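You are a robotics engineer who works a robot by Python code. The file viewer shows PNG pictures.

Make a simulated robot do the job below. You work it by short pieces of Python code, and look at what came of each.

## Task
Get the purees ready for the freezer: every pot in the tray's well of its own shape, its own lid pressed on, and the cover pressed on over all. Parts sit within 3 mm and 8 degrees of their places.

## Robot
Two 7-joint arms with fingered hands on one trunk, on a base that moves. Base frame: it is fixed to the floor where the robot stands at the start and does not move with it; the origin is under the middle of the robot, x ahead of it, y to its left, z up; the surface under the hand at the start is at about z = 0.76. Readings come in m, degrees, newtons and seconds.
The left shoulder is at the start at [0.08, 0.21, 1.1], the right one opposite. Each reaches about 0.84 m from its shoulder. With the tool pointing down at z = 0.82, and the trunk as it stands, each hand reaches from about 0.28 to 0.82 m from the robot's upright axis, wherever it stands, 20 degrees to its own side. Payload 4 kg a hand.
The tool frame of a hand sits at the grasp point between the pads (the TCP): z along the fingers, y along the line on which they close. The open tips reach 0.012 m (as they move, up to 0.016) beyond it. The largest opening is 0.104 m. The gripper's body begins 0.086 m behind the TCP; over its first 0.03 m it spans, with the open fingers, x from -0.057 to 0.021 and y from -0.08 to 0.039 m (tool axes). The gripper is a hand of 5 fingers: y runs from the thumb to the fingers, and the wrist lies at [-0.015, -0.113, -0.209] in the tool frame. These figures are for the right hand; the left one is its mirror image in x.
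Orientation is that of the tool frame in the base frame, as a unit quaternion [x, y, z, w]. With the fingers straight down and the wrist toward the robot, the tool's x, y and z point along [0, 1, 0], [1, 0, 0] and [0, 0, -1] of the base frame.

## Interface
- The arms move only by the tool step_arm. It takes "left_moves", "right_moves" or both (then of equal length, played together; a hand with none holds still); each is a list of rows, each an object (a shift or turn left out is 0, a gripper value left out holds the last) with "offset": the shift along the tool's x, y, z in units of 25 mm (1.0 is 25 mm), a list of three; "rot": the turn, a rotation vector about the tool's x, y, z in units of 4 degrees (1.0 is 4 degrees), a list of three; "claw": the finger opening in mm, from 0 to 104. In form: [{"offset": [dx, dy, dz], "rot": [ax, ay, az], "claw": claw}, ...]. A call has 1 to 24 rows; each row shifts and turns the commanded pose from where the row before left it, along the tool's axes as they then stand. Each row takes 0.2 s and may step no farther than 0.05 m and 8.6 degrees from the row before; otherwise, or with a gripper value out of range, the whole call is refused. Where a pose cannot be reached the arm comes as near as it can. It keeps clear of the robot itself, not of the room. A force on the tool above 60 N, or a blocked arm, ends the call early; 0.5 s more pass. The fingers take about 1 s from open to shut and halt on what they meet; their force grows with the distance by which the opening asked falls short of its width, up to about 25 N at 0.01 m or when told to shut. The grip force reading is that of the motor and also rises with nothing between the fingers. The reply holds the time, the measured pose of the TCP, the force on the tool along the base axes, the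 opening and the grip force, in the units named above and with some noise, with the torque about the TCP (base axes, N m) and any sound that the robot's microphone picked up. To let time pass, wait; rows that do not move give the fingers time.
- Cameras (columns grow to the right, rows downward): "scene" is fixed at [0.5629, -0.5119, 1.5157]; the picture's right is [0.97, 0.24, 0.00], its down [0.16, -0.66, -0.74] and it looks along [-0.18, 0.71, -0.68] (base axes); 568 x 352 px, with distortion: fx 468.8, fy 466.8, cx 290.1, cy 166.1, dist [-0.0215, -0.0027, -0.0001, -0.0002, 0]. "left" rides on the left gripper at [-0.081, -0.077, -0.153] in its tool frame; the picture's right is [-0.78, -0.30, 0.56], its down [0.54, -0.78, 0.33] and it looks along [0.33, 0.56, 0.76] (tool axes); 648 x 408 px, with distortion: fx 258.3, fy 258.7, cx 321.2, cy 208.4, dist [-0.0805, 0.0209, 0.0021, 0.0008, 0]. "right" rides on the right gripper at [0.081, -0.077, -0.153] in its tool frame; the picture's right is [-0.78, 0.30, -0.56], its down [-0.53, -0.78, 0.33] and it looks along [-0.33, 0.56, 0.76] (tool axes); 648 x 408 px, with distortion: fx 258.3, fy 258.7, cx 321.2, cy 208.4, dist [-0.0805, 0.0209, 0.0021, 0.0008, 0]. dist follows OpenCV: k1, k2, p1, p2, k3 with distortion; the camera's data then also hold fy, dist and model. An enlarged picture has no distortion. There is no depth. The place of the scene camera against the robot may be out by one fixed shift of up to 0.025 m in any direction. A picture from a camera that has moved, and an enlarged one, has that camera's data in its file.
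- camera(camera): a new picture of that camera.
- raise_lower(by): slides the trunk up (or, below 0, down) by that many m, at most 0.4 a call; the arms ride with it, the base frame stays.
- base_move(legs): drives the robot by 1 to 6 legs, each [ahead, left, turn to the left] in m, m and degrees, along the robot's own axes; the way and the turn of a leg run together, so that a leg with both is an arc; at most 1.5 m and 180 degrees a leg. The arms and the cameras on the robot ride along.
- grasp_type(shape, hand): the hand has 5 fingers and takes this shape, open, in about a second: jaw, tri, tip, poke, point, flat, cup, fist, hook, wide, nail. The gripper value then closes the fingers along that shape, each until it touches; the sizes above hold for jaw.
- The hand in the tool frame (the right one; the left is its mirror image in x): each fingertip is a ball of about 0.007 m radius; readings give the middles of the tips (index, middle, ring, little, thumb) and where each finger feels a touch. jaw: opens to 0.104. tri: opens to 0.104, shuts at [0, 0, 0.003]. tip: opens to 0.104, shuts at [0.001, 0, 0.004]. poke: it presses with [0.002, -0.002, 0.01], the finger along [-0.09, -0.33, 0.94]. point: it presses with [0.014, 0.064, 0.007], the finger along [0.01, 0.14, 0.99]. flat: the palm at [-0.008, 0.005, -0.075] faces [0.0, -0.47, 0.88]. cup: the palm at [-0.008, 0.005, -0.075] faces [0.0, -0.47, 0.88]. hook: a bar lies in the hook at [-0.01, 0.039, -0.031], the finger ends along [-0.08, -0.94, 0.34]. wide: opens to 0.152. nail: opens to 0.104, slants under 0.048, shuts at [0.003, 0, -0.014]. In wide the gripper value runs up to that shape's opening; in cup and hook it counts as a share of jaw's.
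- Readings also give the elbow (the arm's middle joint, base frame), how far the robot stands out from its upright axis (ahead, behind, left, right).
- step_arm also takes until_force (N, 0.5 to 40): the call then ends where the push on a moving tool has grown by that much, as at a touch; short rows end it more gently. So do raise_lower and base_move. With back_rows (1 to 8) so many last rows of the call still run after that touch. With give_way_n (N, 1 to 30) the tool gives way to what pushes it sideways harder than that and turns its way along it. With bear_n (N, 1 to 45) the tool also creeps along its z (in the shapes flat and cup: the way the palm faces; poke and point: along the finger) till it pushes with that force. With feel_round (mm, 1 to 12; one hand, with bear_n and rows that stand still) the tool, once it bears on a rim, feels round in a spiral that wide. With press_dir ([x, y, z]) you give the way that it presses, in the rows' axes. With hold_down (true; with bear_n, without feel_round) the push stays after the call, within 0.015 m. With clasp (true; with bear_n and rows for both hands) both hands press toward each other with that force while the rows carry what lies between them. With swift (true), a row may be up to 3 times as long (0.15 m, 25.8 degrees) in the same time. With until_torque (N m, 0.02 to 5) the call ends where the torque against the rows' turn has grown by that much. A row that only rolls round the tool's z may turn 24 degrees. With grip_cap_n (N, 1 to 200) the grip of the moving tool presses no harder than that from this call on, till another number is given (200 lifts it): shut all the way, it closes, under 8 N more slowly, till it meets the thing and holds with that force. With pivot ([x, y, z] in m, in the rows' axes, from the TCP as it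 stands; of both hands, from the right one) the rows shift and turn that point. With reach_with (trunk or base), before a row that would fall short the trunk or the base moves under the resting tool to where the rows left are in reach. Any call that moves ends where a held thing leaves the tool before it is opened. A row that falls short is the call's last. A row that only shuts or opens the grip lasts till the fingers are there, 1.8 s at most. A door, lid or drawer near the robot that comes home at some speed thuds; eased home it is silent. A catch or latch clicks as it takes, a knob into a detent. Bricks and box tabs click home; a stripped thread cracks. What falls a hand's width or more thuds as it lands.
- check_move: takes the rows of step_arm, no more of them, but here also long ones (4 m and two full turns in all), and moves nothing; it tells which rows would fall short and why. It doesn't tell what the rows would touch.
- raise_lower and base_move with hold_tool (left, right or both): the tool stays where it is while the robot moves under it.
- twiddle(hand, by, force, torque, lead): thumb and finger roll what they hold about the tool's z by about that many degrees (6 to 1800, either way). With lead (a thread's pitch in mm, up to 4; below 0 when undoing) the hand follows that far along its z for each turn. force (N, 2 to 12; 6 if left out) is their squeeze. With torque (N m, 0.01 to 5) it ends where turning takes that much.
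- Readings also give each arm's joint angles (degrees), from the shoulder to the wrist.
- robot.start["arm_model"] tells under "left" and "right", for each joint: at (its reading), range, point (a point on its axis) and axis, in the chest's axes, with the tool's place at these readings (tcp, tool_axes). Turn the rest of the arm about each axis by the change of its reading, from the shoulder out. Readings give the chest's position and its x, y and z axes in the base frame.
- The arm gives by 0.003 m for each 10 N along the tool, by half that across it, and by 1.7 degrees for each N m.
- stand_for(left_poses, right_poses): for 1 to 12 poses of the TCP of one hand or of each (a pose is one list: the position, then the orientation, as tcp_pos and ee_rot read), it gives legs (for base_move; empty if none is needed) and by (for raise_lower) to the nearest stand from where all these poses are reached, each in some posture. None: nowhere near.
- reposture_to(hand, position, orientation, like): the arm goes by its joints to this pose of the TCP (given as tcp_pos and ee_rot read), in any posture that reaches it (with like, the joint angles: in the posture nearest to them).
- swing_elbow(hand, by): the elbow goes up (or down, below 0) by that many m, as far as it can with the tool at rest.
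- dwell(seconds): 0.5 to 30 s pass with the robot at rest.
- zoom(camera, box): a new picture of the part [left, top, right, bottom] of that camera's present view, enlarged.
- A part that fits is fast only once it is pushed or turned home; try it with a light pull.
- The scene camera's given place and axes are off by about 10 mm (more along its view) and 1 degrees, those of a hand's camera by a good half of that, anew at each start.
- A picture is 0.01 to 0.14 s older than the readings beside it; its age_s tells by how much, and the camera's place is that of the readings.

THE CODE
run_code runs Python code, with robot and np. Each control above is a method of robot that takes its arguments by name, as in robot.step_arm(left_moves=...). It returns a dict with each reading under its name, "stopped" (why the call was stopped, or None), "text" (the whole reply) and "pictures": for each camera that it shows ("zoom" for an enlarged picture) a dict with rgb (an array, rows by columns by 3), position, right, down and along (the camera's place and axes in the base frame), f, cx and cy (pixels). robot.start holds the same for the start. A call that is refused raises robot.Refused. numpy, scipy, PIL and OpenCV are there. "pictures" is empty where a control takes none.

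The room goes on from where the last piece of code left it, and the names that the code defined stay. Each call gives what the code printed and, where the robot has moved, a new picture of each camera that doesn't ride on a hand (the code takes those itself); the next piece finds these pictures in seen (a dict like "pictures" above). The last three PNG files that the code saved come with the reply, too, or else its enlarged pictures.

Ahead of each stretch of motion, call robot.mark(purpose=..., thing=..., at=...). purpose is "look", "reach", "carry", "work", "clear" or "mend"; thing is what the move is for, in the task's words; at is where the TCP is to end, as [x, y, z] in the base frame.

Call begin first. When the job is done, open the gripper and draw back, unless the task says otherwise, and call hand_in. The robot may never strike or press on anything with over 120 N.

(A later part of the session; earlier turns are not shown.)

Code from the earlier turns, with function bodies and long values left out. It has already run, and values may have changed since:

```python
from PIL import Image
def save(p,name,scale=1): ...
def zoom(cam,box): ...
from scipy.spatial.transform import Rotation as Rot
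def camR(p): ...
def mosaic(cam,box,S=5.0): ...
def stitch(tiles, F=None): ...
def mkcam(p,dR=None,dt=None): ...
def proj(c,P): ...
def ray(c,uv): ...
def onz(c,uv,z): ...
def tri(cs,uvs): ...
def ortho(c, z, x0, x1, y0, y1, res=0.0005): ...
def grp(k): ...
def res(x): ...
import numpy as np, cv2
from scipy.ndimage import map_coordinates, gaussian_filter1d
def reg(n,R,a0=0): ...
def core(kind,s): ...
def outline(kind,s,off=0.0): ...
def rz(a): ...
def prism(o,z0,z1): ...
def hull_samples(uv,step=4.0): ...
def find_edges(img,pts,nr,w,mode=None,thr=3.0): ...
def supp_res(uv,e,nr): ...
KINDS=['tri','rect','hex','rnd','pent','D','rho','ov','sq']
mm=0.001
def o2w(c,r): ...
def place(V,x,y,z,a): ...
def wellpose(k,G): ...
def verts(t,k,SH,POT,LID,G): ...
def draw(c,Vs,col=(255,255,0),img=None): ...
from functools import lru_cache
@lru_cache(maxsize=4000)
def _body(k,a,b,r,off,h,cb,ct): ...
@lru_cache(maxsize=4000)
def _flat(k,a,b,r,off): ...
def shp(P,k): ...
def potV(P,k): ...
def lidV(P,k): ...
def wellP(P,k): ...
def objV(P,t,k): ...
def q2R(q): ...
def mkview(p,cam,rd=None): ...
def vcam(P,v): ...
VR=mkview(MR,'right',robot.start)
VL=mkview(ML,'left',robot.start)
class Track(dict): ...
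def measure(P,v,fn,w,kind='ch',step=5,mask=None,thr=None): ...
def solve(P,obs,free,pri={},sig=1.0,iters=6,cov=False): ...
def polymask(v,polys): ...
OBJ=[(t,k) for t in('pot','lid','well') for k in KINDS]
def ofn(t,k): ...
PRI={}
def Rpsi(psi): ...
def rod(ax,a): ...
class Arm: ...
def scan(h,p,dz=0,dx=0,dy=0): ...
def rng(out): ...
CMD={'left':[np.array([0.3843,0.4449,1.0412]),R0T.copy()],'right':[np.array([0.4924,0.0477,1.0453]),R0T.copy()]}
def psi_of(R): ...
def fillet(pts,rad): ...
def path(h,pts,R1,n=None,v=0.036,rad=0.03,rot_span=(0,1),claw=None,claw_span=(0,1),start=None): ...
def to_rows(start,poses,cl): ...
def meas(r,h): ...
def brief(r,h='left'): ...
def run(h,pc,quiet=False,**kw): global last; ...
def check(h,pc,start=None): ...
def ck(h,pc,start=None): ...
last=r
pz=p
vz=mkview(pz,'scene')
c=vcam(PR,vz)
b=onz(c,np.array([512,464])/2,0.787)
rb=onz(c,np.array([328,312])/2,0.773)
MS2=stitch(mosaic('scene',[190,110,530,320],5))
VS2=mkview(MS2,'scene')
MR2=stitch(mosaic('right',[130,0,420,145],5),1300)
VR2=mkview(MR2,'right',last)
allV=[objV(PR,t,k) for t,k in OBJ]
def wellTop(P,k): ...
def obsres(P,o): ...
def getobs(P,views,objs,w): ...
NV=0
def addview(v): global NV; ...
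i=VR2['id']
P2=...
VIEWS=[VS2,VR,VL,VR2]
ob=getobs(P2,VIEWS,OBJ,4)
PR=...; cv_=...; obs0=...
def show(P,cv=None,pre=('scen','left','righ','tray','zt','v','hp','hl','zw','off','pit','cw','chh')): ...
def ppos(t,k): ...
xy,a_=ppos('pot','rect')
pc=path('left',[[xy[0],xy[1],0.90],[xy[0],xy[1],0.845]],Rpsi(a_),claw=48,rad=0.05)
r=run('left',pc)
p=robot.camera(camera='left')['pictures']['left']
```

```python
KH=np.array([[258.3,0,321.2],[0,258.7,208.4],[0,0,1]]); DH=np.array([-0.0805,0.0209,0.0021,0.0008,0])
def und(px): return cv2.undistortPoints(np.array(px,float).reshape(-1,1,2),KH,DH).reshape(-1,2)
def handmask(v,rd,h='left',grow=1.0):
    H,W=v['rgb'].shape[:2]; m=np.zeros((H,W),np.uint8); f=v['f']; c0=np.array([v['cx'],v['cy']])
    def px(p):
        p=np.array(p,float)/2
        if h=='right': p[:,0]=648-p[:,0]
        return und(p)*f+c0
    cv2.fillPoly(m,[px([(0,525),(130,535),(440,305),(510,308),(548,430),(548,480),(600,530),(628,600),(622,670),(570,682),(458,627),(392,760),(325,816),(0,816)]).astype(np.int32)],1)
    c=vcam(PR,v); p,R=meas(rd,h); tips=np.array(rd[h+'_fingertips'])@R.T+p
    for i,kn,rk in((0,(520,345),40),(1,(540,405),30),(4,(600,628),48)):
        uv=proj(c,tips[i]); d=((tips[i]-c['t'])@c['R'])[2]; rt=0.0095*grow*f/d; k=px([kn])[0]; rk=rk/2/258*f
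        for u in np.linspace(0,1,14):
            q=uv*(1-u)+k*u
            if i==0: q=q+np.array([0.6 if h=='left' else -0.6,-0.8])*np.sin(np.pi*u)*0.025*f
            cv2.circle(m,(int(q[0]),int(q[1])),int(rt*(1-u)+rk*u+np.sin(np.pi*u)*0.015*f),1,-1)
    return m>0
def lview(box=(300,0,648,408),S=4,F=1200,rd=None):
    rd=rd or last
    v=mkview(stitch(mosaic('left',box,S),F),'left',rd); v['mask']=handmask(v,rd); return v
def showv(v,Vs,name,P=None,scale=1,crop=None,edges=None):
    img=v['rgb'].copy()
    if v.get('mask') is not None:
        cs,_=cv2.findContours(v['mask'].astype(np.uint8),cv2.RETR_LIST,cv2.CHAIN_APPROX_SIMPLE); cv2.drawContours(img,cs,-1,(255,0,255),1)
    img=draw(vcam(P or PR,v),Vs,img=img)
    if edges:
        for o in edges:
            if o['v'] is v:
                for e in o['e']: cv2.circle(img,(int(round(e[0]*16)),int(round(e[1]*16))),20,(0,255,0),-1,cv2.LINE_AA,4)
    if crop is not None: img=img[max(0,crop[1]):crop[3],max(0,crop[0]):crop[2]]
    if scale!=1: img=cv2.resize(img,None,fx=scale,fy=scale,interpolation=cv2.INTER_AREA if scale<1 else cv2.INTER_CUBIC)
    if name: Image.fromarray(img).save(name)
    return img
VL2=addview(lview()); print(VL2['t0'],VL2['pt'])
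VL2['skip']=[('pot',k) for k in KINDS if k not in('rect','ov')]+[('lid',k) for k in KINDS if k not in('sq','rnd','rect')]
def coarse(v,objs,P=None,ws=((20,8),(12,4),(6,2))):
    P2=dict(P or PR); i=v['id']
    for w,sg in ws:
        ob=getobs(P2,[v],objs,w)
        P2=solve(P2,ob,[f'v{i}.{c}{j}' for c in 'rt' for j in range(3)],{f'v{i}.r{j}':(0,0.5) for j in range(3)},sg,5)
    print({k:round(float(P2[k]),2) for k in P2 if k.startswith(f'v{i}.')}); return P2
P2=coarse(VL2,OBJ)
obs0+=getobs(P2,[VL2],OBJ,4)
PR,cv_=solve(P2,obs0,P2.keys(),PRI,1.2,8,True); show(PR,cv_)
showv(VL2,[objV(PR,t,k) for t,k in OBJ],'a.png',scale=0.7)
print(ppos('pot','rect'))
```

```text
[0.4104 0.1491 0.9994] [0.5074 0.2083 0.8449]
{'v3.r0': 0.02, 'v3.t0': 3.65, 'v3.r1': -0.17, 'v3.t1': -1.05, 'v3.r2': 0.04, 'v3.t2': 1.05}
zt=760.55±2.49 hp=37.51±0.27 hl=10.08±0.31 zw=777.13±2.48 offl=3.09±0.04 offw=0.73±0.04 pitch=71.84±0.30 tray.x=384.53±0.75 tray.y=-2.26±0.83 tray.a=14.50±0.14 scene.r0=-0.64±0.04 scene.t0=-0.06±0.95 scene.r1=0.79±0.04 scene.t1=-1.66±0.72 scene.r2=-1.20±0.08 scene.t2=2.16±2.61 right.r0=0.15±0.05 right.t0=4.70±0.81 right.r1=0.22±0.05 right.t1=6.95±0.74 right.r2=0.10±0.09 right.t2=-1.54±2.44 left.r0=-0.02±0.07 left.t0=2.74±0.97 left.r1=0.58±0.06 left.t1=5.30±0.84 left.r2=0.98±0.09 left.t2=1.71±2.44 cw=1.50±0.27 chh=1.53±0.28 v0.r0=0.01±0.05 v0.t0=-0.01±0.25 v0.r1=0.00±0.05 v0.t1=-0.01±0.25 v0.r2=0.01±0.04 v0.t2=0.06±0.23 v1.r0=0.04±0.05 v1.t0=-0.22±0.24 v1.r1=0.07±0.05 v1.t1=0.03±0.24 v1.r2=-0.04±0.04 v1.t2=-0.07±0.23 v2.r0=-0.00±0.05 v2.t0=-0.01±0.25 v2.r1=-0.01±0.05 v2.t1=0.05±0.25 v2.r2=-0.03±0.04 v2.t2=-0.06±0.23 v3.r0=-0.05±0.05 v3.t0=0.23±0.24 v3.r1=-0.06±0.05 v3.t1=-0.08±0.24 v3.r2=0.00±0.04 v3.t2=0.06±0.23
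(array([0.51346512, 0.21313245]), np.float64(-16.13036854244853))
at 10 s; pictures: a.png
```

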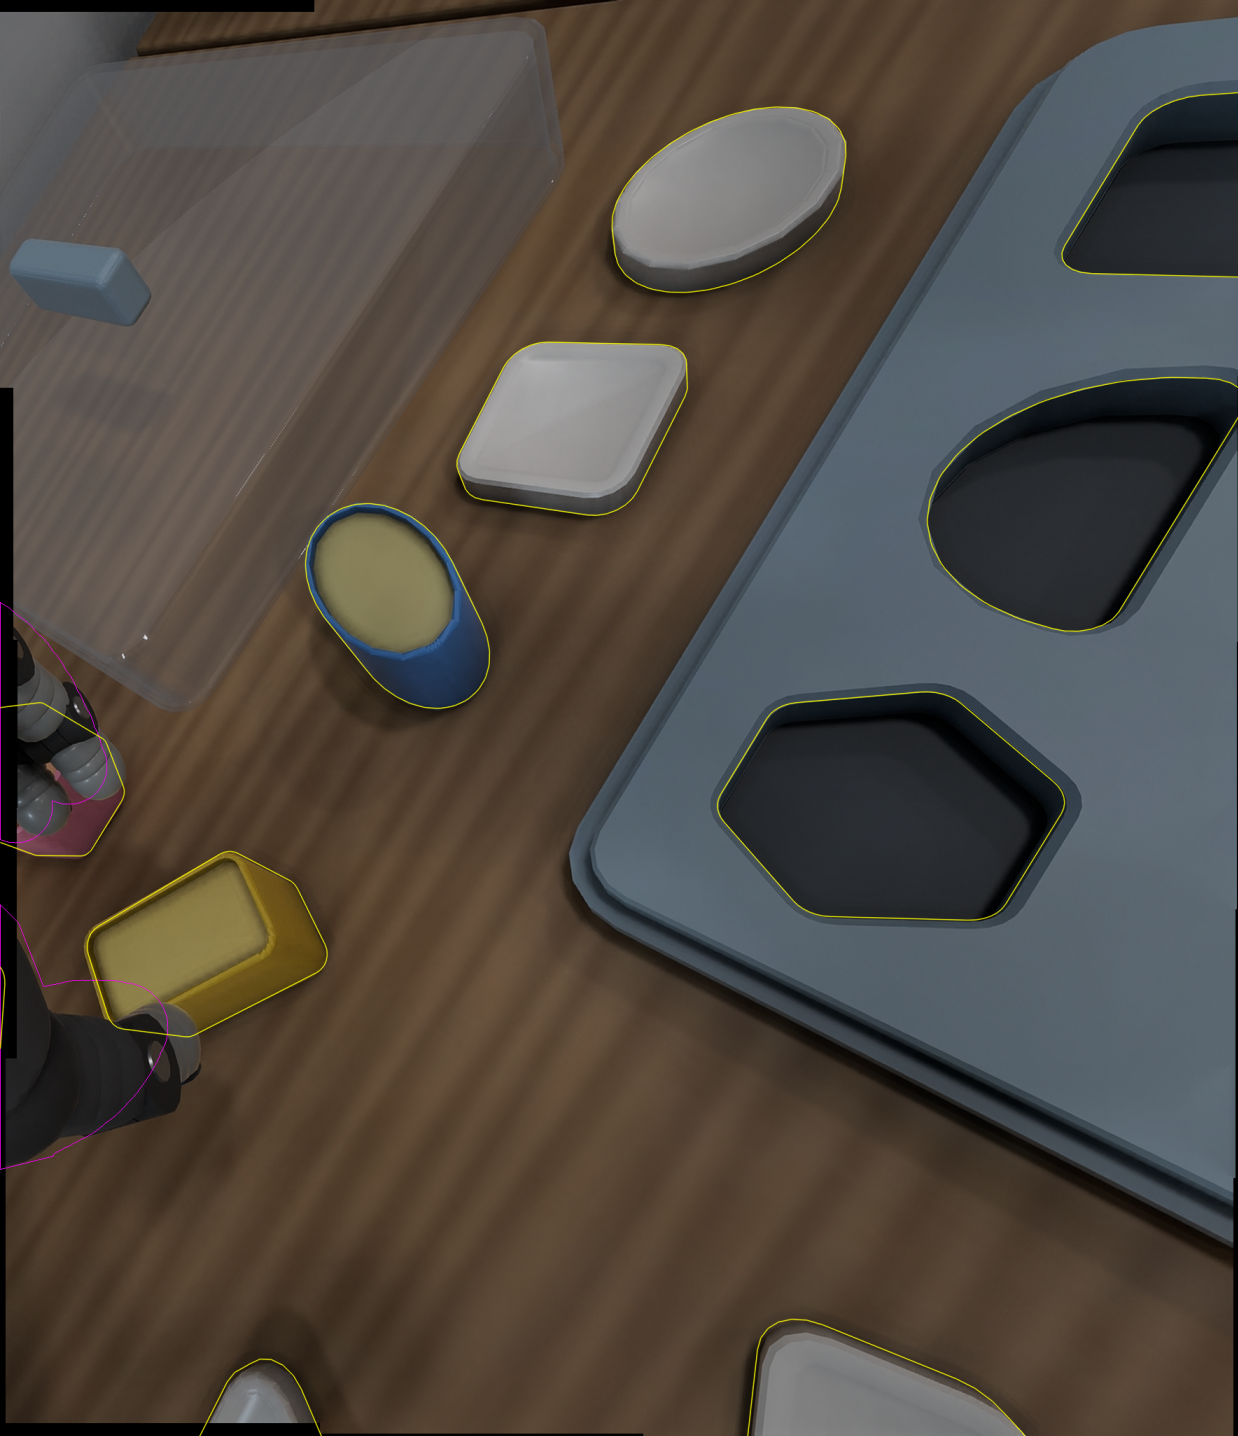

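```python
def tipsW(rd,h='left'):
    p,R=meas(rd,h); return np.array(rd[h+'_fingertips'])@R.T+p
def drawtips(v,rd,P,h='left',col=(0,255,255),img=None,rad=0.007):
    c=vcam(P,v); img=v['rgb'].copy() if img is None else img
    u=np.random.RandomState(0).randn(400,3); u/=np.linalg.norm(u,axis=1)[:,None]
    return draw(c,[t+rad*u for t in tipsW(rd,h)[[0,1,4]]],col,img)
Pz=dict(PR)
for k in Pz:
    if k.startswith(('left.','right.','scene.')): Pz[k]=0.
vt=mkview(zoom('left',[265,195,395,330]),'left',last)
vt=mkview(stitch(mosaic('left',[270,190,375,330],6),1500),'left',last)
img=drawtips(vt,last,PR); img=drawtips(vt,last,Pz,col=(255,0,0),img=img); Image.fromarray(cv2.resize(img,None,fx=1.5,fy=1.5,interpolation=cv2.INTER_CUBIC)).save('a.png')
vs=mkview(zoom('scene',[300,135,395,194]),'scene')
img=drawtips(vs,last,PR); Image.fromarray(cv2.resize(img,None,fx=2.5,fy=2.5,interpolation=cv2.INTER_CUBIC)).save('b.png')
for i in range(4):
    p=robot.camera(camera='left')['pictures']['left']; print(p['position'],p['along'],p['right'])
p_,R_=meas(last,'left'); print(R_.T@(p['position']-p_), R_.T@p['along'], VL['Rt'].T@(VL['t0']-VL['pt']),VL['Rt'].T@VL['R0'][:,2])
```

```text
[0.4104 0.1491 0.9994] [ 0.623   0.1786 -0.7615] [-0.4879 -0.6723 -0.5568]
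[0.4104 0.1491 0.9994] [ 0.623   0.1786 -0.7615] [-0.4879 -0.6723 -0.5568]
[0.4104 0.1491 0.9994] [ 0.623   0.1786 -0.7615] [-0.4879 -0.6723 -0.5568]
[0.4104 0.1491 0.9994] [ 0.623   0.1786 -0.7615] [-0.4879 -0.6723 -0.5568]
[-0.08287737 -0.07815093 -0.15429732] [0.33700049 0.55459651 0.76076448] [-0.08261582 -0.07701582 -0.15247452] [0.33385902 0.55539603 0.7616255 ]
at 10 s; pictures: a.png, b.png
```

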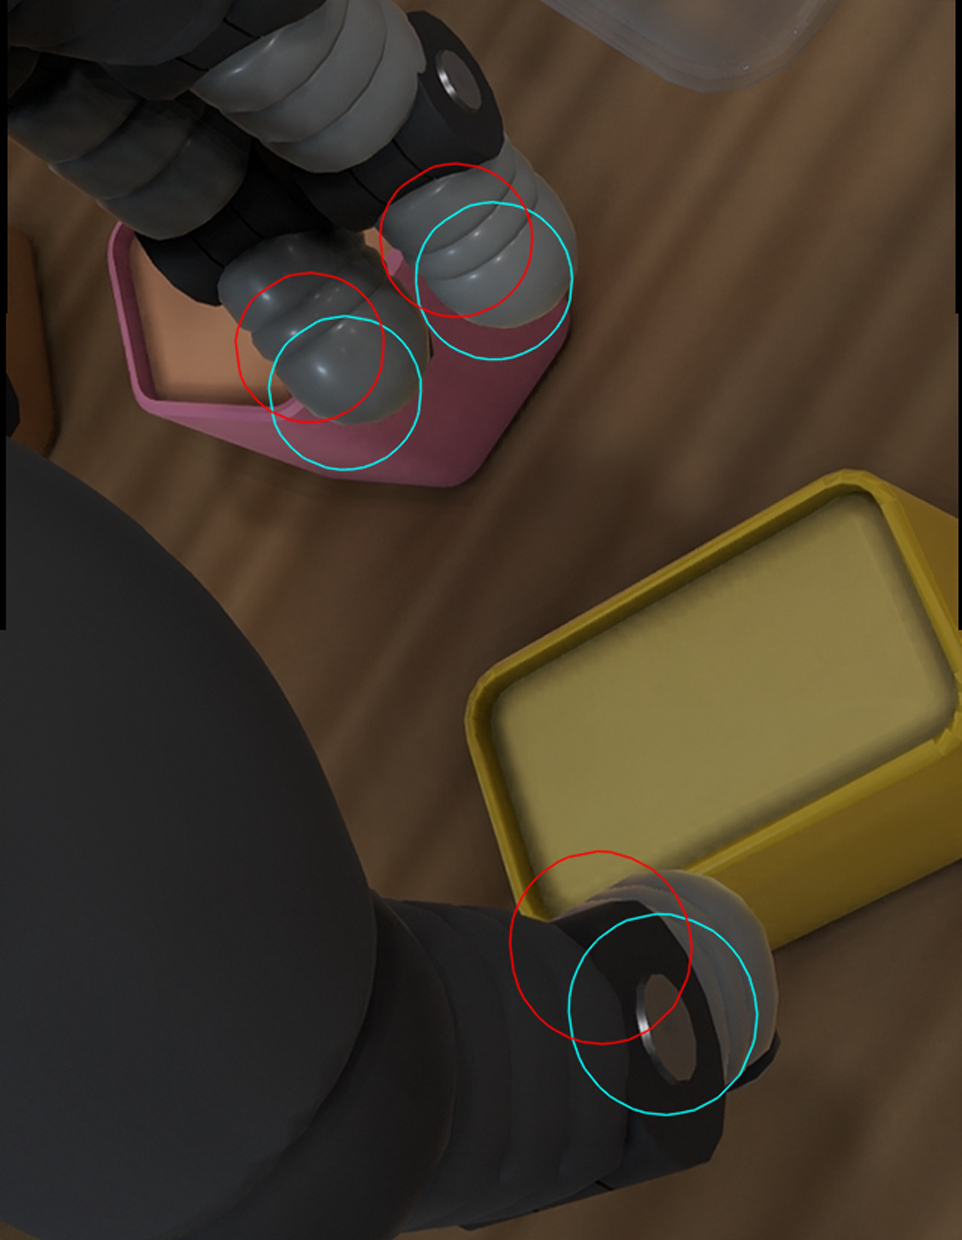

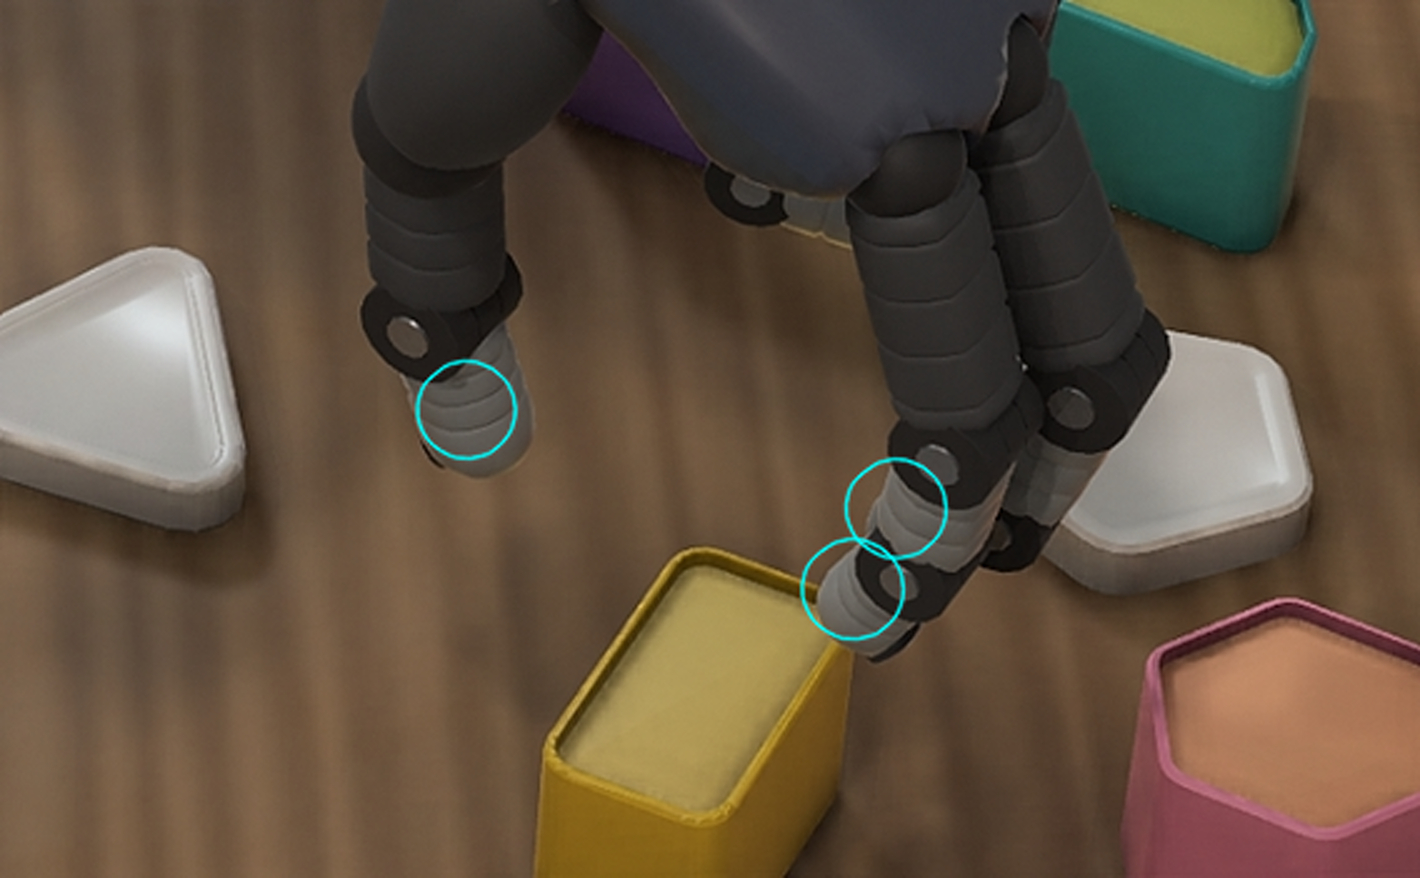

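```python
for i in range(2):
    r=robot.dwell(seconds=0.5); brief(r); last=r
    p=robot.camera(camera='left')['pictures']['left']; print(p['position'],p['along'],p['right'])
    p_,R_=meas(r,'left'); print(R_.T@(p['position']-p_), R_.T@p['along'],r['chest position'],r['chest axes'],r['left_fingertips'],r['left_joint angles'])
    p=robot.camera(camera='right')['pictures']['right']
    p_,R_=meas(r,'right'); print(p_,R_.T@(p['position']-p_), R_.T@p['along'])
```

```text
t=10.0 left p=[507.2 206.6 845.5] psi=-15.11 dp=[-1.3 -2.9  0.5] dR=[-0.25 -0.05  0.21] F=[0.0, 0.5, -0.1] T=[0.01, 0.02, 0.02] w=0.0475 gf=0.1 stopped=None ['left_mean force: [-0.27, -0.21, 0.45]', 'right_mean force: [-0.17, -0.03, 0.18]']
[0.4126 0.1502 0.9991] [ 0.6243  0.176  -0.7611] [-0.4884 -0.6723 -0.5562]
[-0.07973262 -0.07632062 -0.15343062] [0.3357542  0.55532124 0.76084633] [0.0025, -0.0003, 1.1007] [[1.0, 0.0, -0.002], [0.0, 1.0, 0.0005], [0.002, -0.0005, 1.0]] [[-0.0085, 0.031, 0.0034], [0.0096, 0.0303, 0.0035], [0.0247, -0.0071, -0.0551], [0.0368, -0.0081, -0.0624], [0.0002, -0.0318, 0.0026]] [57.8, 54.8, -71.5, 106.8, 45.8, -79.5, 19.4]
[ 0.4005 -0.3607  0.9704] [ 0.08104238 -0.07749848 -0.15078653] [-0.33540403  0.55750617  0.7595031 ]
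t=10.5 left p=[507.3 206.6 845.5] psi=-15.11 dp=[-1.2 -2.9  0.5] dR=[-0.16  0.02  0.21] F=[-0.1, -0.3, -0.7] T=[0.0, -0.04, 0.04] w=0.0475 gf=0.0 stopped=None ['left_mean force: [0.01, -0.13, 0.22]', 'right_mean force: [-0.14, -0.18, 0.32]']
[0.4126 0.1501 0.999 ] [ 0.6243  0.1761 -0.761 ] [-0.4884 -0.6723 -0.5563]
[-0.07966826 -0.07663488 -0.15330575] [0.33492454 0.55650359 0.76027101] [0.0026, -0.0003, 1.1007] [[1.0, 0.0, -0.0021], [0.0, 1.0, 0.0005], [0.0021, -0.0005, 1.0]] [[-0.0085, 0.031, 0.0034], [0.0096, 0.0303, 0.0035], [0.0247, -0.0071, -0.0551], [0.0368, -0.0081, -0.0624], [0.0002, -0.0318, 0.0026]] [57.7, 54.8, -71.5, 106.8, 45.8, -79.5, 19.4]
[ 0.4005 -0.3607  0.9704] [ 0.08104238 -0.07749848 -0.15078653] [-0.33540403  0.55750617  0.7595031 ]
at 11 s; pictures: scene
```

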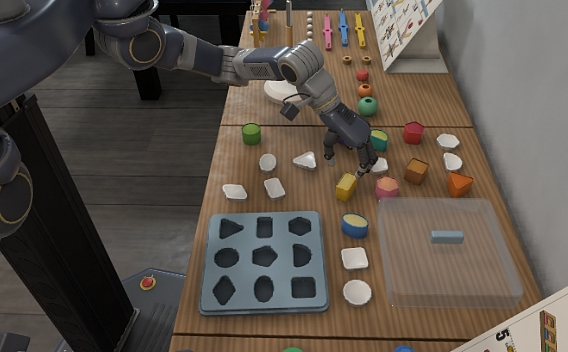

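```python
vt2=mkview(stitch(mosaic('left',[270,190,375,330],6),1500),'left',last)
a0=vt['lum'][300:520,300:620].astype(np.float32); a1=vt2['lum'][300:520,300:620].astype(np.float32)
print('shift of pot px',cv2.phaseCorrelate(a0,a1,cv2.createHanningWindow(a0.shape[::-1],cv2.CV_32F)))
def avgR(Rs,w=None): return Rot.from_matrix(np.array(Rs)).mean(w).as_matrix()
MOUNT={'left':[np.array([-0.081,-0.077,-0.153]),avgR([v['Rt'].T@v['R0'] for v in(VL,VL2,vt2)])],'right':[np.array([0.081,-0.077,-0.153]),avgR([v['Rt'].T@v['R0'] for v in(VR,VR2)])]}
print(MOUNT)
def settool(v):
    if v['cam']=='scene' or 'Rh' in v: return v
    tm,Rm=MOUNT[v['cam']]
    v['Rh']=avgR([v['Rt'],v['R0']@Rm.T]); v['ph']=0.5*(v['pt']+v['t0']-v['Rh']@tm); return v
def toolpose(P,v):
    R,p=v['Rh'],v['ph']
    if 'id' in v and f"v{v['id']}.r0" in P:
        i=v['id']; R=cv2.Rodrigues(np.radians([P[f'v{i}.r{j}'] for j in range(3)]))[0]@R; p=p+np.array([P[f'v{i}.t{j}'] for j in range(3)])*mm
    return p,R
def vcam(P,v):
    n=v['cam']; dR=cv2.Rodrigues(np.radians([P[f'{n}.r{j}'] for j in range(3)]))[0]; dt=np.array([P[f'{n}.t{j}'] for j in range(3)])*mm
    if n=='scene': R=dR@v['R0']; t=v['t0']+dt
    else:
        settool(v); p,Rh=toolpose(P,v); tm,Rm=MOUNT[n]; R=Rh@dR@Rm; t=p+Rh@(tm+dt)
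    return dict(R=R,t=t,f=v['f'],cx=v['cx'],cy=v['cy'],rgb=v['rgb'])
def addview(v,P=None):
    global NV
    P=PR if P is None else P
    v['id']=NV
    for j in range(3):
        P[f'v{NV}.r{j}']=0.;P[f'v{NV}.t{j}']=0.;PRI[f'v{NV}.r{j}']=(0,0.1);PRI[f'v{NV}.t{j}']=(0,0.8)
    NV+=1; return v
for i in range(NV):
    for j in range(3): PRI[f'v{i}.r{j}']=(0,0.1);PRI[f'v{i}.t{j}']=(0,0.8)
VL2['ph']=np.mean([VL2['pt'],vt2['pt'],VL2['t0']-VL2['Rt']@MOUNT['left'][0],vt2['t0']-VL2['Rt']@MOUNT['left'][0]],0); VL2['Rh']=avgR([VL2['Rt'],VL2['R0']@MOUNT['left'][1].T,vt2['R0']@MOUNT['left'][1].T])
print(VL2['ph'])
# fingertip balls seen in vt (centres picked by eye at 1.5x)
tipT=np.array(last['left_fingertips'])
def ptobs(v,fn,uv,sg):
    return dict(v=v,fn=fn,e=np.array([uv,uv],float),n=np.array([[1.,0],[0,1.]]),sg=sg,w=1.0)
def intool(v,X): 
    def fn(P):
        settool(v); p,R=toolpose(P,v); return (np.atleast_2d(X)@R.T+p)
    return fn
vt['id']=VL2['id']; vt['ph']=VL2['ph']; vt['Rh']=VL2['Rh']
tipobs=[ptobs(vt,intool(vt,tipT[0]),np.array([497,252])/1.5,10),ptobs(vt,intool(vt,tipT[1]),np.array([347,348])/1.5,10),ptobs(vt,intool(vt,tipT[4]),np.array([672,975])/1.5,14),
        ptobs(vs,intool(vt,tipT[4]),np.array([478,420])/2.5,4),ptobs(vs,intool(vt,tipT[0]),np.array([866,606])/2.5,4)]
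PR,cv_=solve(PR,obs0+tipobs,PR.keys(),PRI,1.0,10,True)
VIEWS=[VS2,VR,VL,VR2,VL2]
obs0=getobs(PR,VIEWS,OBJ,4)
PR,cv_=solve(PR,obs0+tipobs,PR.keys(),PRI,1.0,10,True); show(PR,cv_)
print([obsres(PR,o).round(1) for o in tipobs])
print([(o['name'],round(float(np.median(np.abs(obsres(PR,o)))),2)) for o in obs0 if np.median(np.abs(obsres(PR,o)))>0.5])
print(ppos('pot','rect'),toolpose(PR,VL2),CMD['left'][0])
```

```text
shift of pot px ((-2.1644547578344486, 0.7134899534784154), 0.08696345954471164)
{'left': [array([-0.081, -0.077, -0.153]), array([[-0.77536512,  0.5351672 ,  0.33526854],
       [-0.29608197, -0.77699632,  0.55552874],
       [ 0.55780318,  0.33147064,  0.76090921]])], 'right': [array([ 0.081, -0.077, -0.153]), array([[-0.77560732, -0.53531864, -0.33446559],
       [ 0.29562064, -0.77623035,  0.55684367],
       [-0.55771114,  0.33301709,  0.76030119]])]}
[0.50712492 0.20737066 0.84560108]
zt=761.28±1.49 hp=37.63±0.26 hl=10.14±0.29 zw=777.86±1.46 offl=3.07±0.04 offw=0.72±0.04 pitch=72.03±0.32 tray.x=382.70±0.86 tray.y=-2.56±0.95 tray.a=14.79±0.14 scene.r0=-0.64±0.04 scene.t0=0.68±1.38 scene.r1=0.78±0.04 scene.t1=-2.55±1.34 scene.r2=-0.95±0.11 scene.t2=4.78±1.60 right.r0=0.14±0.08 right.t0=4.24±1.09 right.r1=0.22±0.07 right.t1=4.89±1.06 right.r2=-0.14±0.12 right.t2=-1.72±1.37 left.r0=-0.01±0.08 left.t0=2.23±0.97 left.r1=0.51±0.08 left.t1=1.94±0.75 left.r2=0.74±0.12 left.t2=0.32±1.18 cw=1.49±0.28 chh=1.52±0.27 v0.r0=0.02±0.08 v0.t0=-0.04±0.74 v0.r1=0.01±0.07 v0.t1=0.20±0.74 v0.r2=-0.00±0.07 v0.t2=0.30±0.59 v1.r0=0.06±0.07 v1.t0=-0.75±0.67 v1.r1=0.04±0.08 v1.t1=0.03±0.67 v1.r2=-0.02±0.07 v1.t2=-0.03±0.61 v2.r0=-0.01±0.07 v2.t0=0.18±0.75 v2.r1=-0.01±0.08 v2.t1=0.25±0.76 v2.r2=-0.02±0.07 v2.t2=-0.21±0.60 v3.r0=-0.05±0.07 v3.t0=0.64±0.56 v3.r1=-0.03±0.08 v3.t1=-0.47±0.55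 v3.r2=-0.02±0.07 v3.t2=-0.07±0.61
[array([1.2, 0.4]), array([  0.1, -10. ]), array([ 7.4, -0.1]), array([-1.9, -1. ]), array([-0.9,  1.2])]
[(('scene', 'pot', 'rect'), 0.81), (('scene', 'pot', 'hex'), 0.6), (('scene', 'pot', 'sq'), 0.64), (('right', 'pot', 'tri'), 0.74), (('right', 'pot', 'rect'), 1.2), (('right', 'pot', 'hex'), 0.66), (('right', 'pot', 'pent'), 0.51), (('right', 'pot', 'sq'), 1.62), (('right', 'lid', 'hex'), 0.52), (('left', 'pot', 'tri'), 0.97), (('left', 'pot', 'rect'), 0.97), (('left', 'pot', 'hex'), 0.78), (('left', 'pot', 'sq'), 0.78), (('left', 'lid', 'hex'), 0.52), (('left', 'lid', 'ov'), 0.51), (('right', 'pot', 'rect'), 0.7), (('right', 'pot', 'hex'), 0.62), (('left', 'pot', 'rect'), 0.76), (('left', 'lid', 'rnd'), 0.58), (('left', 'well', 'D'), 0.61)]
(array([0.51119627, 0.21385252]), np.float64(-15.908734243954065)) (array([0.50776456, 0.20690055, 0.84552808]), array([[ 2.61109843e-01,  9.65309047e-01,  3.05044563e-04],
       [ 9.65305034e-01, -2.61107815e-01, -2.98346116e-03],
       [-2.80031253e-03,  1.07347213e-03, -9.99995503e-01]])) [0.50850593 0.20952802 0.845     ]
at 11 s; pictures: 134_zoom.png, 135_zoom.png, 136_zoom.png
```

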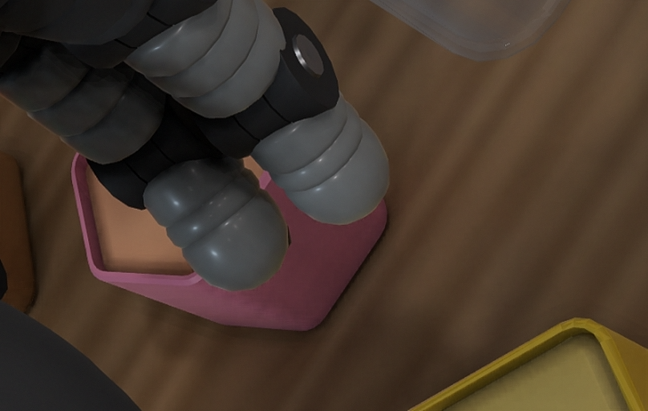

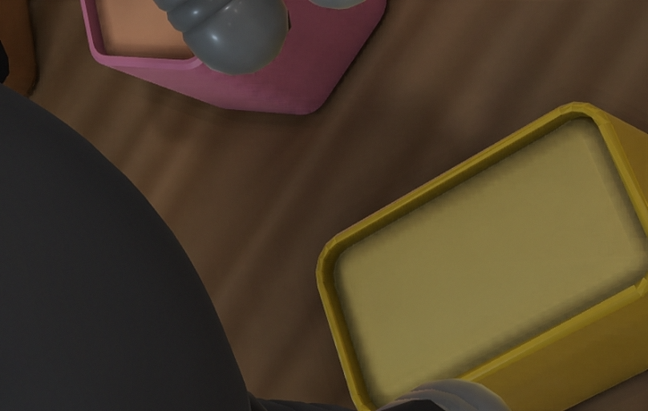

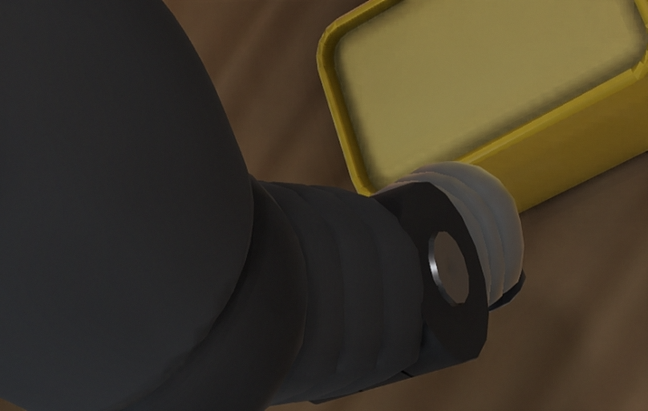

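```python
@lru_cache(maxsize=4000)
def _body(k,a,b,r,off,h,cb,ct,tp=0.0,hb=None):
    s=(a,b,r); out=[]; hb=cb if hb is None else hb
    for z,o in ((0,off-cb-tp),(hb,off-tp),(h-ct,off),(h,off-ct)):
        q=outline(k,s,o); out.append(np.c_[q,np.full(len(q),z)])
    return np.vstack(out)
def shp(P,k,t): return ((P[k+'.a']+P[f'{t}{k}.da'])*mm,(P[k+'.b']+P[f'{t}{k}.db'])*mm,(P[k+'.r']+P[f'{t}{k}.dr'])*mm)
for t in 'plw':
    for k in KINDS:
        for n in('da','db','dr'): PR[f'{t}{k}.{n}']=0.; PRI[f'{t}{k}.{n}']=(0,0.01 if t=='w' else 1.5)
PR.update(tp=0.,tl=0.,hbp=1.6); PRI.update(tp=(0,1),tl=(0,0.5),hbp=(1.6,1.5))
def potV(P,k): return _body(k,*shp(P,k,'p'),0.0,P['hp']*mm,P['cbp']*mm,P['ctp']*mm,P['tp']*mm,P['hbp']*mm)
def lidV(P,k): return _body(k,*shp(P,k,'l'),P['offl']*mm,P['hl']*mm,P['cbl']*mm,P['ctl']*mm,P['tl']*mm)
def objV(P,t,k):
    if t=='pot': return place(potV(P,k),P[f'pot.{k}.x']*mm,P[f'pot.{k}.y']*mm,P['zt']*mm,P[f'pot.{k}.a'])
    if t=='lid': return place(lidV(P,k),P[f'lid.{k}.x']*mm,P[f'lid.{k}.y']*mm,P['zt']*mm,P[f'lid.{k}.a'])
    if t=='well':
        w=wellP(P,k); return place(_flat(k,*shp(P,k,'w'),P['offw']*mm),w[0],w[1],P['zw']*mm,w[2])
def wellTop(P,k):
    w=wellP(P,k); return place(_flat(k,*shp(P,k,'w'),(P['offw']+P['cw'])*mm),w[0],w[1],(P['zw']+P['chh'])*mm,w[2])
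PRI['offl']=(3.0,0.1);PRI['offw']=(0.75,0.1)
for it in range(3):
    obs0=getobs(PR,VIEWS,OBJ,4)
    PR,cv_=solve(PR,obs0+tipobs,PR.keys(),PRI,1.0,5,True)
show(PR,cv_,('scen','left','tray','zt','hp','hl','zw','off','pit','cw','chh','tp','tl','cb','ct','hb'))
print([(o['name'],round(float(np.median(np.abs(obsres(PR,o)))),2)) for o in obs0 if np.median(np.abs(obsres(PR,o)))>0.5])
for k in KINDS:
    e=lambda V:(np.r_[V[:,0].min(),V[:,0].max(),V[:,1].max()]*1000).round(1)
    print(k,'pot',e(potV(PR,k)),(np.array(shp(PR,k,'p'))*1000).round(1),'well',e(_flat(k,*shp(PR,k,'w'),PR['offw']*mm)),'lid',e(lidV(PR,k)))
print(ppos('pot','rect'),toolpose(PR,VL2)[0],CMD['left'][0])
showv(VR,[objV(PR,t,k) for t,k in OBJ],'a.png',crop=(500,300,1250,1250),scale=1.5,edges=obs0)
```

```text
zt=761.03±1.45 hp=37.72±0.26 hl=10.15±0.29 zw=777.66±1.42 offl=3.01±0.10 offw=0.86±0.09 pitch=72.00±0.32 tray.x=382.76±0.85 tray.y=-2.47±0.91 tray.a=14.79±0.14 cbp=2.03±0.37 ctp=0.52±0.18 cbl=0.26±0.18 ctl=0.76±0.25 scene.r0=-0.62±0.04 scene.t0=0.76±1.40 scene.r1=0.79±0.04 scene.t1=-2.58±1.34 scene.r2=-0.95±0.10 scene.t2=4.05±1.59 left.r0=0.03±0.08 left.t0=2.35±0.92 left.r1=0.52±0.08 left.t1=2.18±0.72 left.r2=0.77±0.12 left.t2=0.38±1.15 cw=1.51±0.27 chh=1.58±0.26 tp=0.02±0.07 tl=0.05±0.07 hbp=1.70±0.24
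[(('scene', 'pot', 'rect'), 0.7), (('scene', 'pot', 'hex'), 0.56), (('scene', 'pot', 'sq'), 0.67), (('right', 'pot', 'rect'), 1.4), (('right', 'pot', 'sq'), 0.57), (('left', 'pot', 'tri'), 0.51), (('left', 'pot', 'rect'), 0.8), (('left', 'pot', 'pent'), 0.52), (('left', 'pot', 'sq'), 0.8), (('left', 'pot', 'rect'), 0.83), (('left', 'lid', 'rnd'), 0.53)]
tri pot [-17.3  28.8  25.6] [23.   0.   5.8] well [-18.4  30.2  26.9] lid [-20.8  32.5  29.2]
rect pot [-14.5  14.5  26.8] [ 9.3 21.5  5.2] well [-15.7  15.7  27.7] lid [-18.1  18.1  30.1]
hex pot [-22.4  22.4  24.9] [18.5  0.   6.4] well [-22.9  22.9  25.5] lid [-25.4  25.4  27.9]
rnd pot [-23.1  23.1  23.1] [19.   0.   4.1] well [-23.7  23.7  23.7] lid [-26.1  26.1  26.1]
pent pot [-21.5  25.2  24.3] [19.4  0.   5.8] well [-22.4  26.2  25.2] lid [-24.9  28.6  27.6]
D pot [-15.   18.2  27.3] [21.7 21.6  5.8] well [-15.7  18.9  28. ] lid [-18.   21.3  30.4]
rho pot [-20.3  20.3  30.6] [14.4 24.7  5.9] well [-20.9  20.9  31.2] lid [-23.4  23.4  33.5]
ov pot [-17.3  17.3  27.3] [13.  23.1  4.3] well [-17.8  17.8  28.1] lid [-20.2  20.2  30.4]
sq pot [-20.5  20.5  20.5] [14.7  0.   5.9] well [-21.7  21.7  21.7] lid [-24.  24.  24.]
(array([0.51113737, 0.21404333]), np.float64(-15.320303655573518)) [0.50769508 0.20684198 0.84548208] [0.50850593 0.20952802 0.845     ]
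at 11 s; pictures: a.png
```

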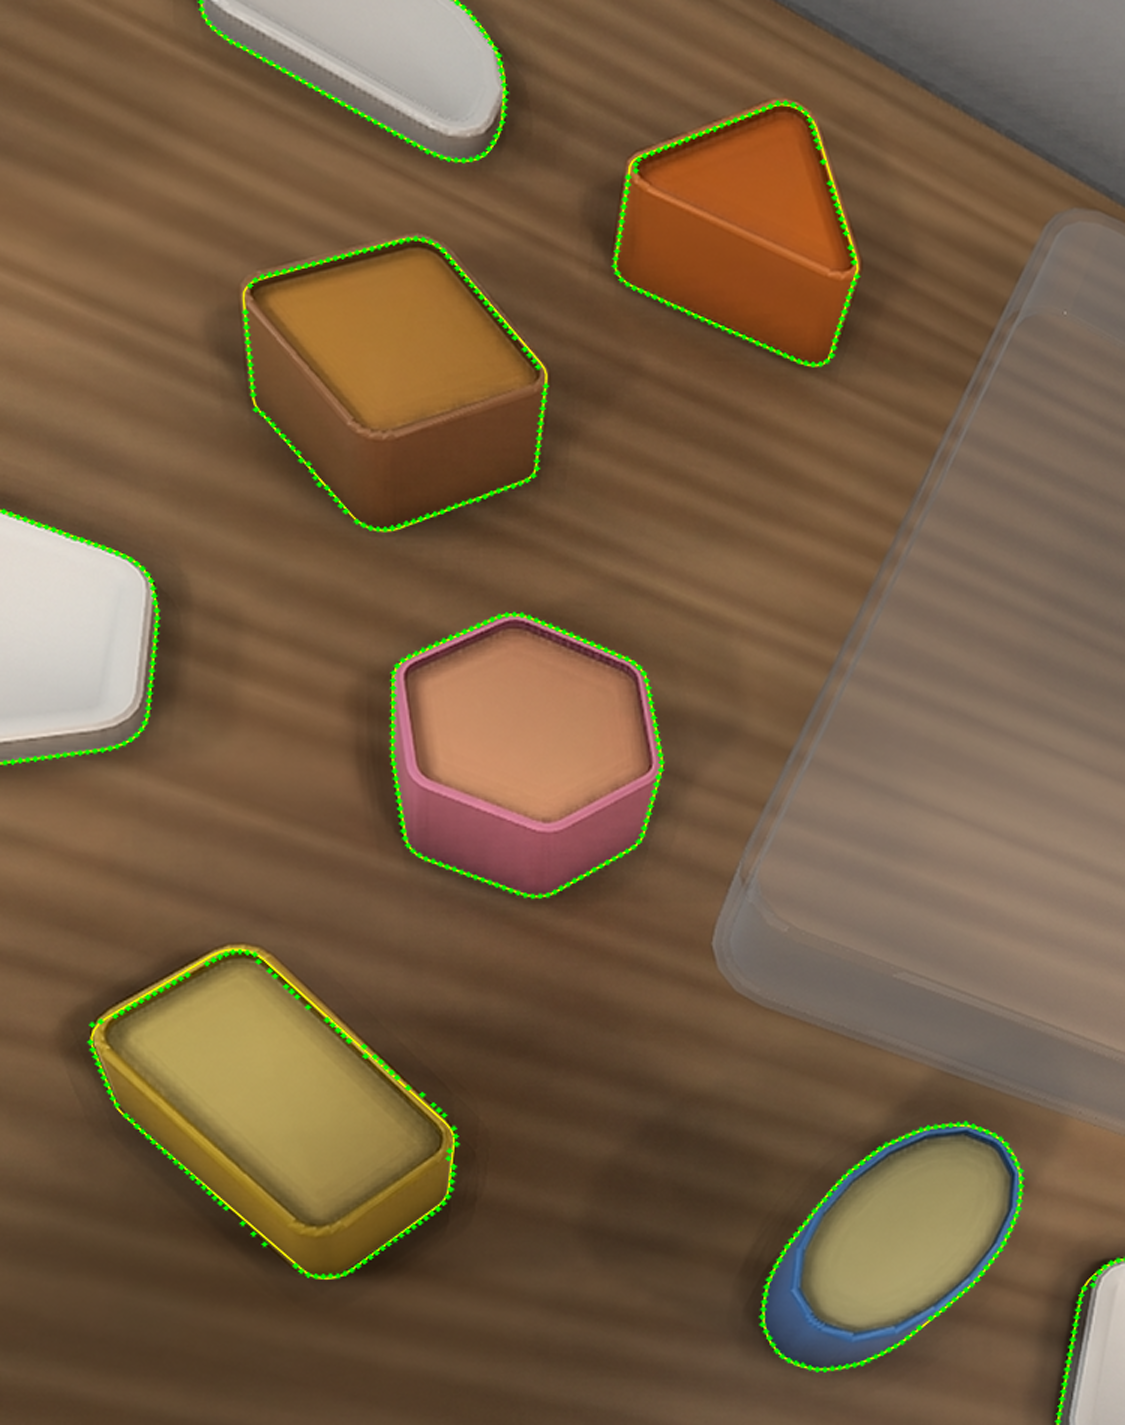

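```python
def find_edges(img,pts,nr,w,mode=None,thr=3.0,outer=0.4):
    ts=np.arange(-w-3,w+3.01,0.5)
    X=pts[:,None,0]+nr[:,None,0]*ts; Y=pts[:,None,1]+nr[:,None,1]*ts
    H,W=img.shape[:2]
    ok=(X.min(1)>1)&(X.max(1)<W-2)&(Y.min(1)>1)&(Y.max(1)<H-2)
    tg=np.c_[-nr[:,1],nr[:,0]]; pr=0
    for d in (-2,-1,0,1,2):
        pr=pr+cv2.remap(img,(X+d*tg[:,0:1]).astype(np.float32),(Y+d*tg[:,1:2]).astype(np.float32),cv2.INTER_LINEAR).astype(np.float32)/5
    if pr.ndim==2: pr=pr[...,None]
    ok&=pr.sum(-1).min(1)>(1 if mode is not None else 1000)
    g=gaussian_filter1d(pr,1.4,axis=1,order=1)*2
    m=np.linalg.norm(g,axis=-1) if mode is None else np.maximum(g@np.asarray(mode,float),0)
    m2=m*np.exp(-0.5*(ts/(w*1.0))**2); m2[:,:6]=0; m2[:,-6:]=0
    j=m2.argmax(1); ar=np.arange(len(j))
    if mode is None and outer:
        pk=np.zeros_like(m,bool); pk[:,1:-1]=(m[:,1:-1]>m[:,:-2])&(m[:,1:-1]>=m[:,2:]); pk[:,:6]=False; pk[:,-6:]=False
        pk&=(m>outer*m[ar,j][:,None])&(m>thr)&(np.arange(len(ts))[None]<=j[:,None]+14)
        j2=len(ts)-1-pk[:,::-1].argmax(1); j=np.where(pk.any(1)&(j2>j),j2,j)
    j=np.clip(j,1,len(ts)-2)
    a,b,c=m[ar,j-1],m[ar,j],m[ar,j+1]
    ok&=(b>thr)&(b>=a*0.98)&(b>=c*0.98)
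    d=np.clip(0.5*(a-c)/np.minimum(a-2*b+c,-1e-6),-1,1)
    return pts+nr*(ts[j]+0.5*d)[:,None],ok,b
for t in 'pl':
    for k in KINDS:
        for n in('da','db','dr'): PRI[f'{t}{k}.{n}']=(0,0.03); PR[f'{t}{k}.{n}']=0.
PRI['offw']=(0.65,0.05);PRI['offl']=(3.0,0.05);PRI['pitch']=(72,0.3)
for it in range(3):
    obs0=getobs(PR,VIEWS,OBJ,4)
    PR,cv_=solve(PR,obs0+tipobs,PR.keys(),PRI,1.0,5,True)
show(PR,cv_,('scen','left','tray','zt','hp','hl','zw','off','pit','cw','chh','tp','tl','cb','ct','hb'))
print([(o['name'],round(float(np.median(np.abs(obsres(PR,o)))),2)) for o in obs0 if np.median(np.abs(obsres(PR,o)))>0.5])
xy,a_=ppos('pot','rect'); print(xy,a_)
CMD['left'][0]=toolpose(PR,VL2)[0]; print(CMD['left'][0])
ZG=PR['zt']*mm+0.031
robot.mark(purpose='reach',thing='rectangular pot',at=[xy[0],xy[1],ZG])
pc=path('left',[[xy[0],xy[1],0.82],[xy[0],xy[1],ZG]],Rpsi(a_),v=0.018,claw=42)
r=run('left',pc); print(r['left_elbow'])
vg=lview((270,170,460,330),5,1400); showv(vg,[],'a.png')
```

```text
zt=761.35±1.46 hp=37.68±0.26 hl=10.22±0.29 zw=777.90±1.44 offl=3.01±0.04 offw=0.65±0.04 pitch=72.00±0.22 tray.x=382.74±0.85 tray.y=-2.62±0.96 tray.a=14.72±0.15 cbp=2.03±0.37 ctp=0.37±0.18 cbl=0.25±0.18 ctl=0.82±0.25 scene.r0=-0.62±0.04 scene.t0=0.65±1.43 scene.r1=0.78±0.04 scene.t1=-2.71±1.31 scene.r2=-0.95±0.11 scene.t2=4.43±1.58 left.r0=0.00±0.08 left.t0=2.25±0.96 left.r1=0.51±0.08 left.t1=2.09±0.73 left.r2=0.74±0.13 left.t2=0.32±1.17 cw=1.51±0.27 chh=1.57±0.26 tp=0.00±0.05 tl=-0.02±0.05 hbp=1.69±0.22
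[(('scene', 'pot', 'rect'), 0.63), (('scene', 'pot', 'hex'), 0.54), (('scene', 'pot', 'sq'), 0.87), (('right', 'pot', 'tri'), 1.04), (('right', 'pot', 'rect'), 1.06), (('right', 'pot', 'hex'), 0.69), (('right', 'pot', 'pent'), 0.53), (('right', 'pot', 'sq'), 1.71), (('left', 'pot', 'tri'), 0.72), (('left', 'pot', 'rect'), 1.04), (('left', 'pot', 'hex'), 0.59), (('left', 'pot', 'sq'), 1.18), (('right', 'pot', 'tri'), 0.93), (('right', 'pot', 'rect'), 0.87), (('right', 'pot', 'hex'), 0.52), (('left', 'pot', 'rect'), 0.95), (('left', 'lid', 'rnd'), 0.57)]
[0.51164138 0.21414988] -15.01343625273659
[0.50773523 0.20675304 0.84567548]
t=12.1 left p=[511.9 214.2 792.3] psi=-15.11 dp=[ 0.3  0.1 -0. ] dR=[-0.16  0.02 -0.1 ] F=[0.1, -0.4, 0.1] T=[0.0, -0.02, 0.01] w=0.0421 gf=0.2 stopped=None ["left joints allow a turn about the tool's z of: [180.0, -150.0]"]
[0.1689, 0.4115, 0.895]
at 12 s; pictures: scene, a.png
```

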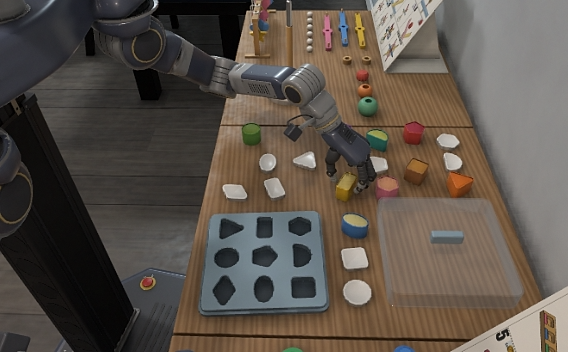

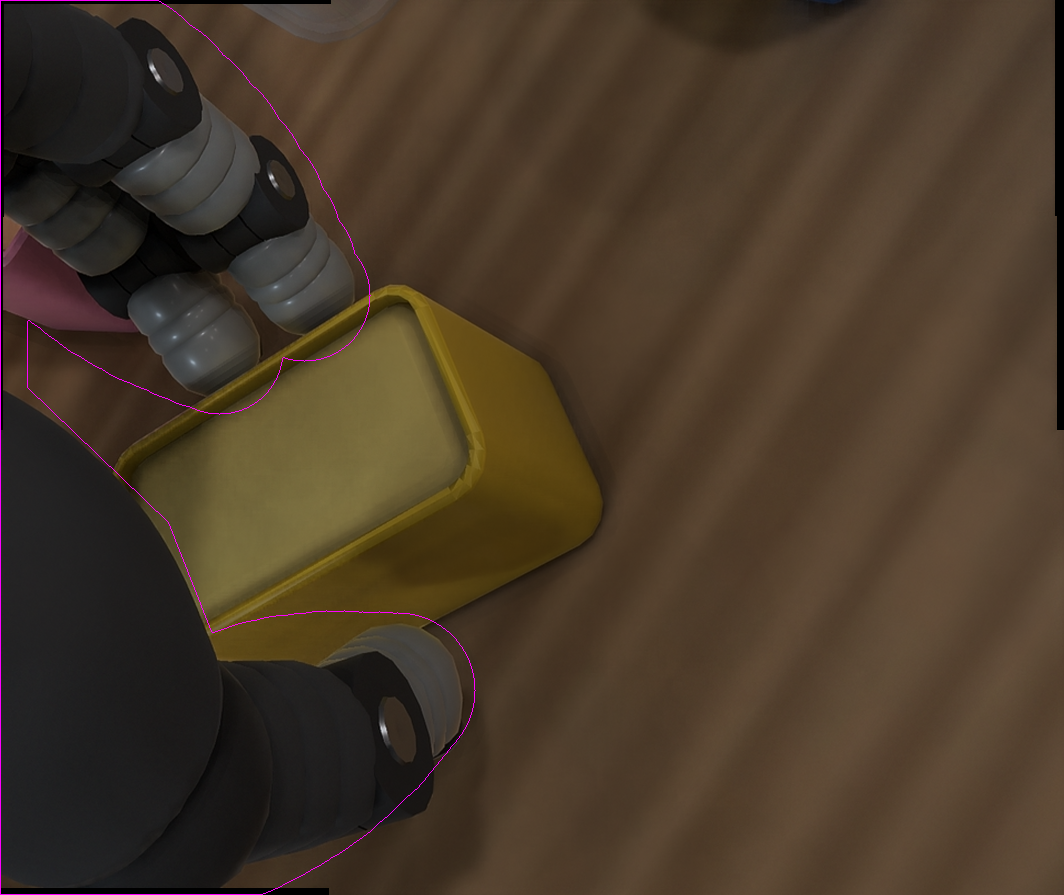

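```python
vg0=vg
def close(h='left',cap=12,**kw):
    global last
    r=robot.step_arm(**{h+'_moves':[{'claw':0}]},grip_cap_n=cap,**kw); last=r; brief(r,h); print(r[h+'_fingertips']); return r
r=close()
vg=lview((270,170,460,330),5,1400)
addview(vg0); vg['id']=vg0['id']; settool(vg0); vg['ph']=vg0['ph']; vg['Rh']=vg0['Rh']
V=objV(PR,'pot','rect')
i0=showv(vg0,[V],None,crop=(60,230,660,730)); i1=showv(vg,[V],None,crop=(60,230,660,730))
Image.fromarray(cv2.resize(np.hstack([i0,i1]),None,fx=1.4,fy=1.4,interpolation=cv2.INTER_CUBIC)).save('a.png')
vs=mkview(zoom('scene',[300,150,395,209]),'scene'); showv(vs,[V],'b.png',scale=2)
```

```text
t=13.6 left p=[511.9 214.  792.4] psi=-15.11 dp=[ 0.3 -0.1  0.1] dR=[-0.16  0.02 -0.1 ] F=[-0.2, 0.0, 0.5] T=[-0.02, -0.03, -0.02] w=0.0276 gf=12.1 stopped=None ['left_mean force: [0.15, 0.12, 0.31]', 'left_touch: [[-0.0092, 0.0145, 0.0039], [0.0092, 0.015, 0.003], -, -, [0.0003, -0.0159, 0.0014]]', 'right_mean force: [0.07, -0.13, -0.04]', "left joints allow a turn about the tool's z of: [180.0, -150.0]"]
[[-0.0099, 0.019, 0.0039], [0.0087, 0.0202, 0.0034], [0.0252, -0.0065, -0.0596], [0.0359, -0.0088, -0.0661], [-0.0001, -0.0202, 0.0017]]
at 14 s; pictures: scene, a.png, b.png
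```

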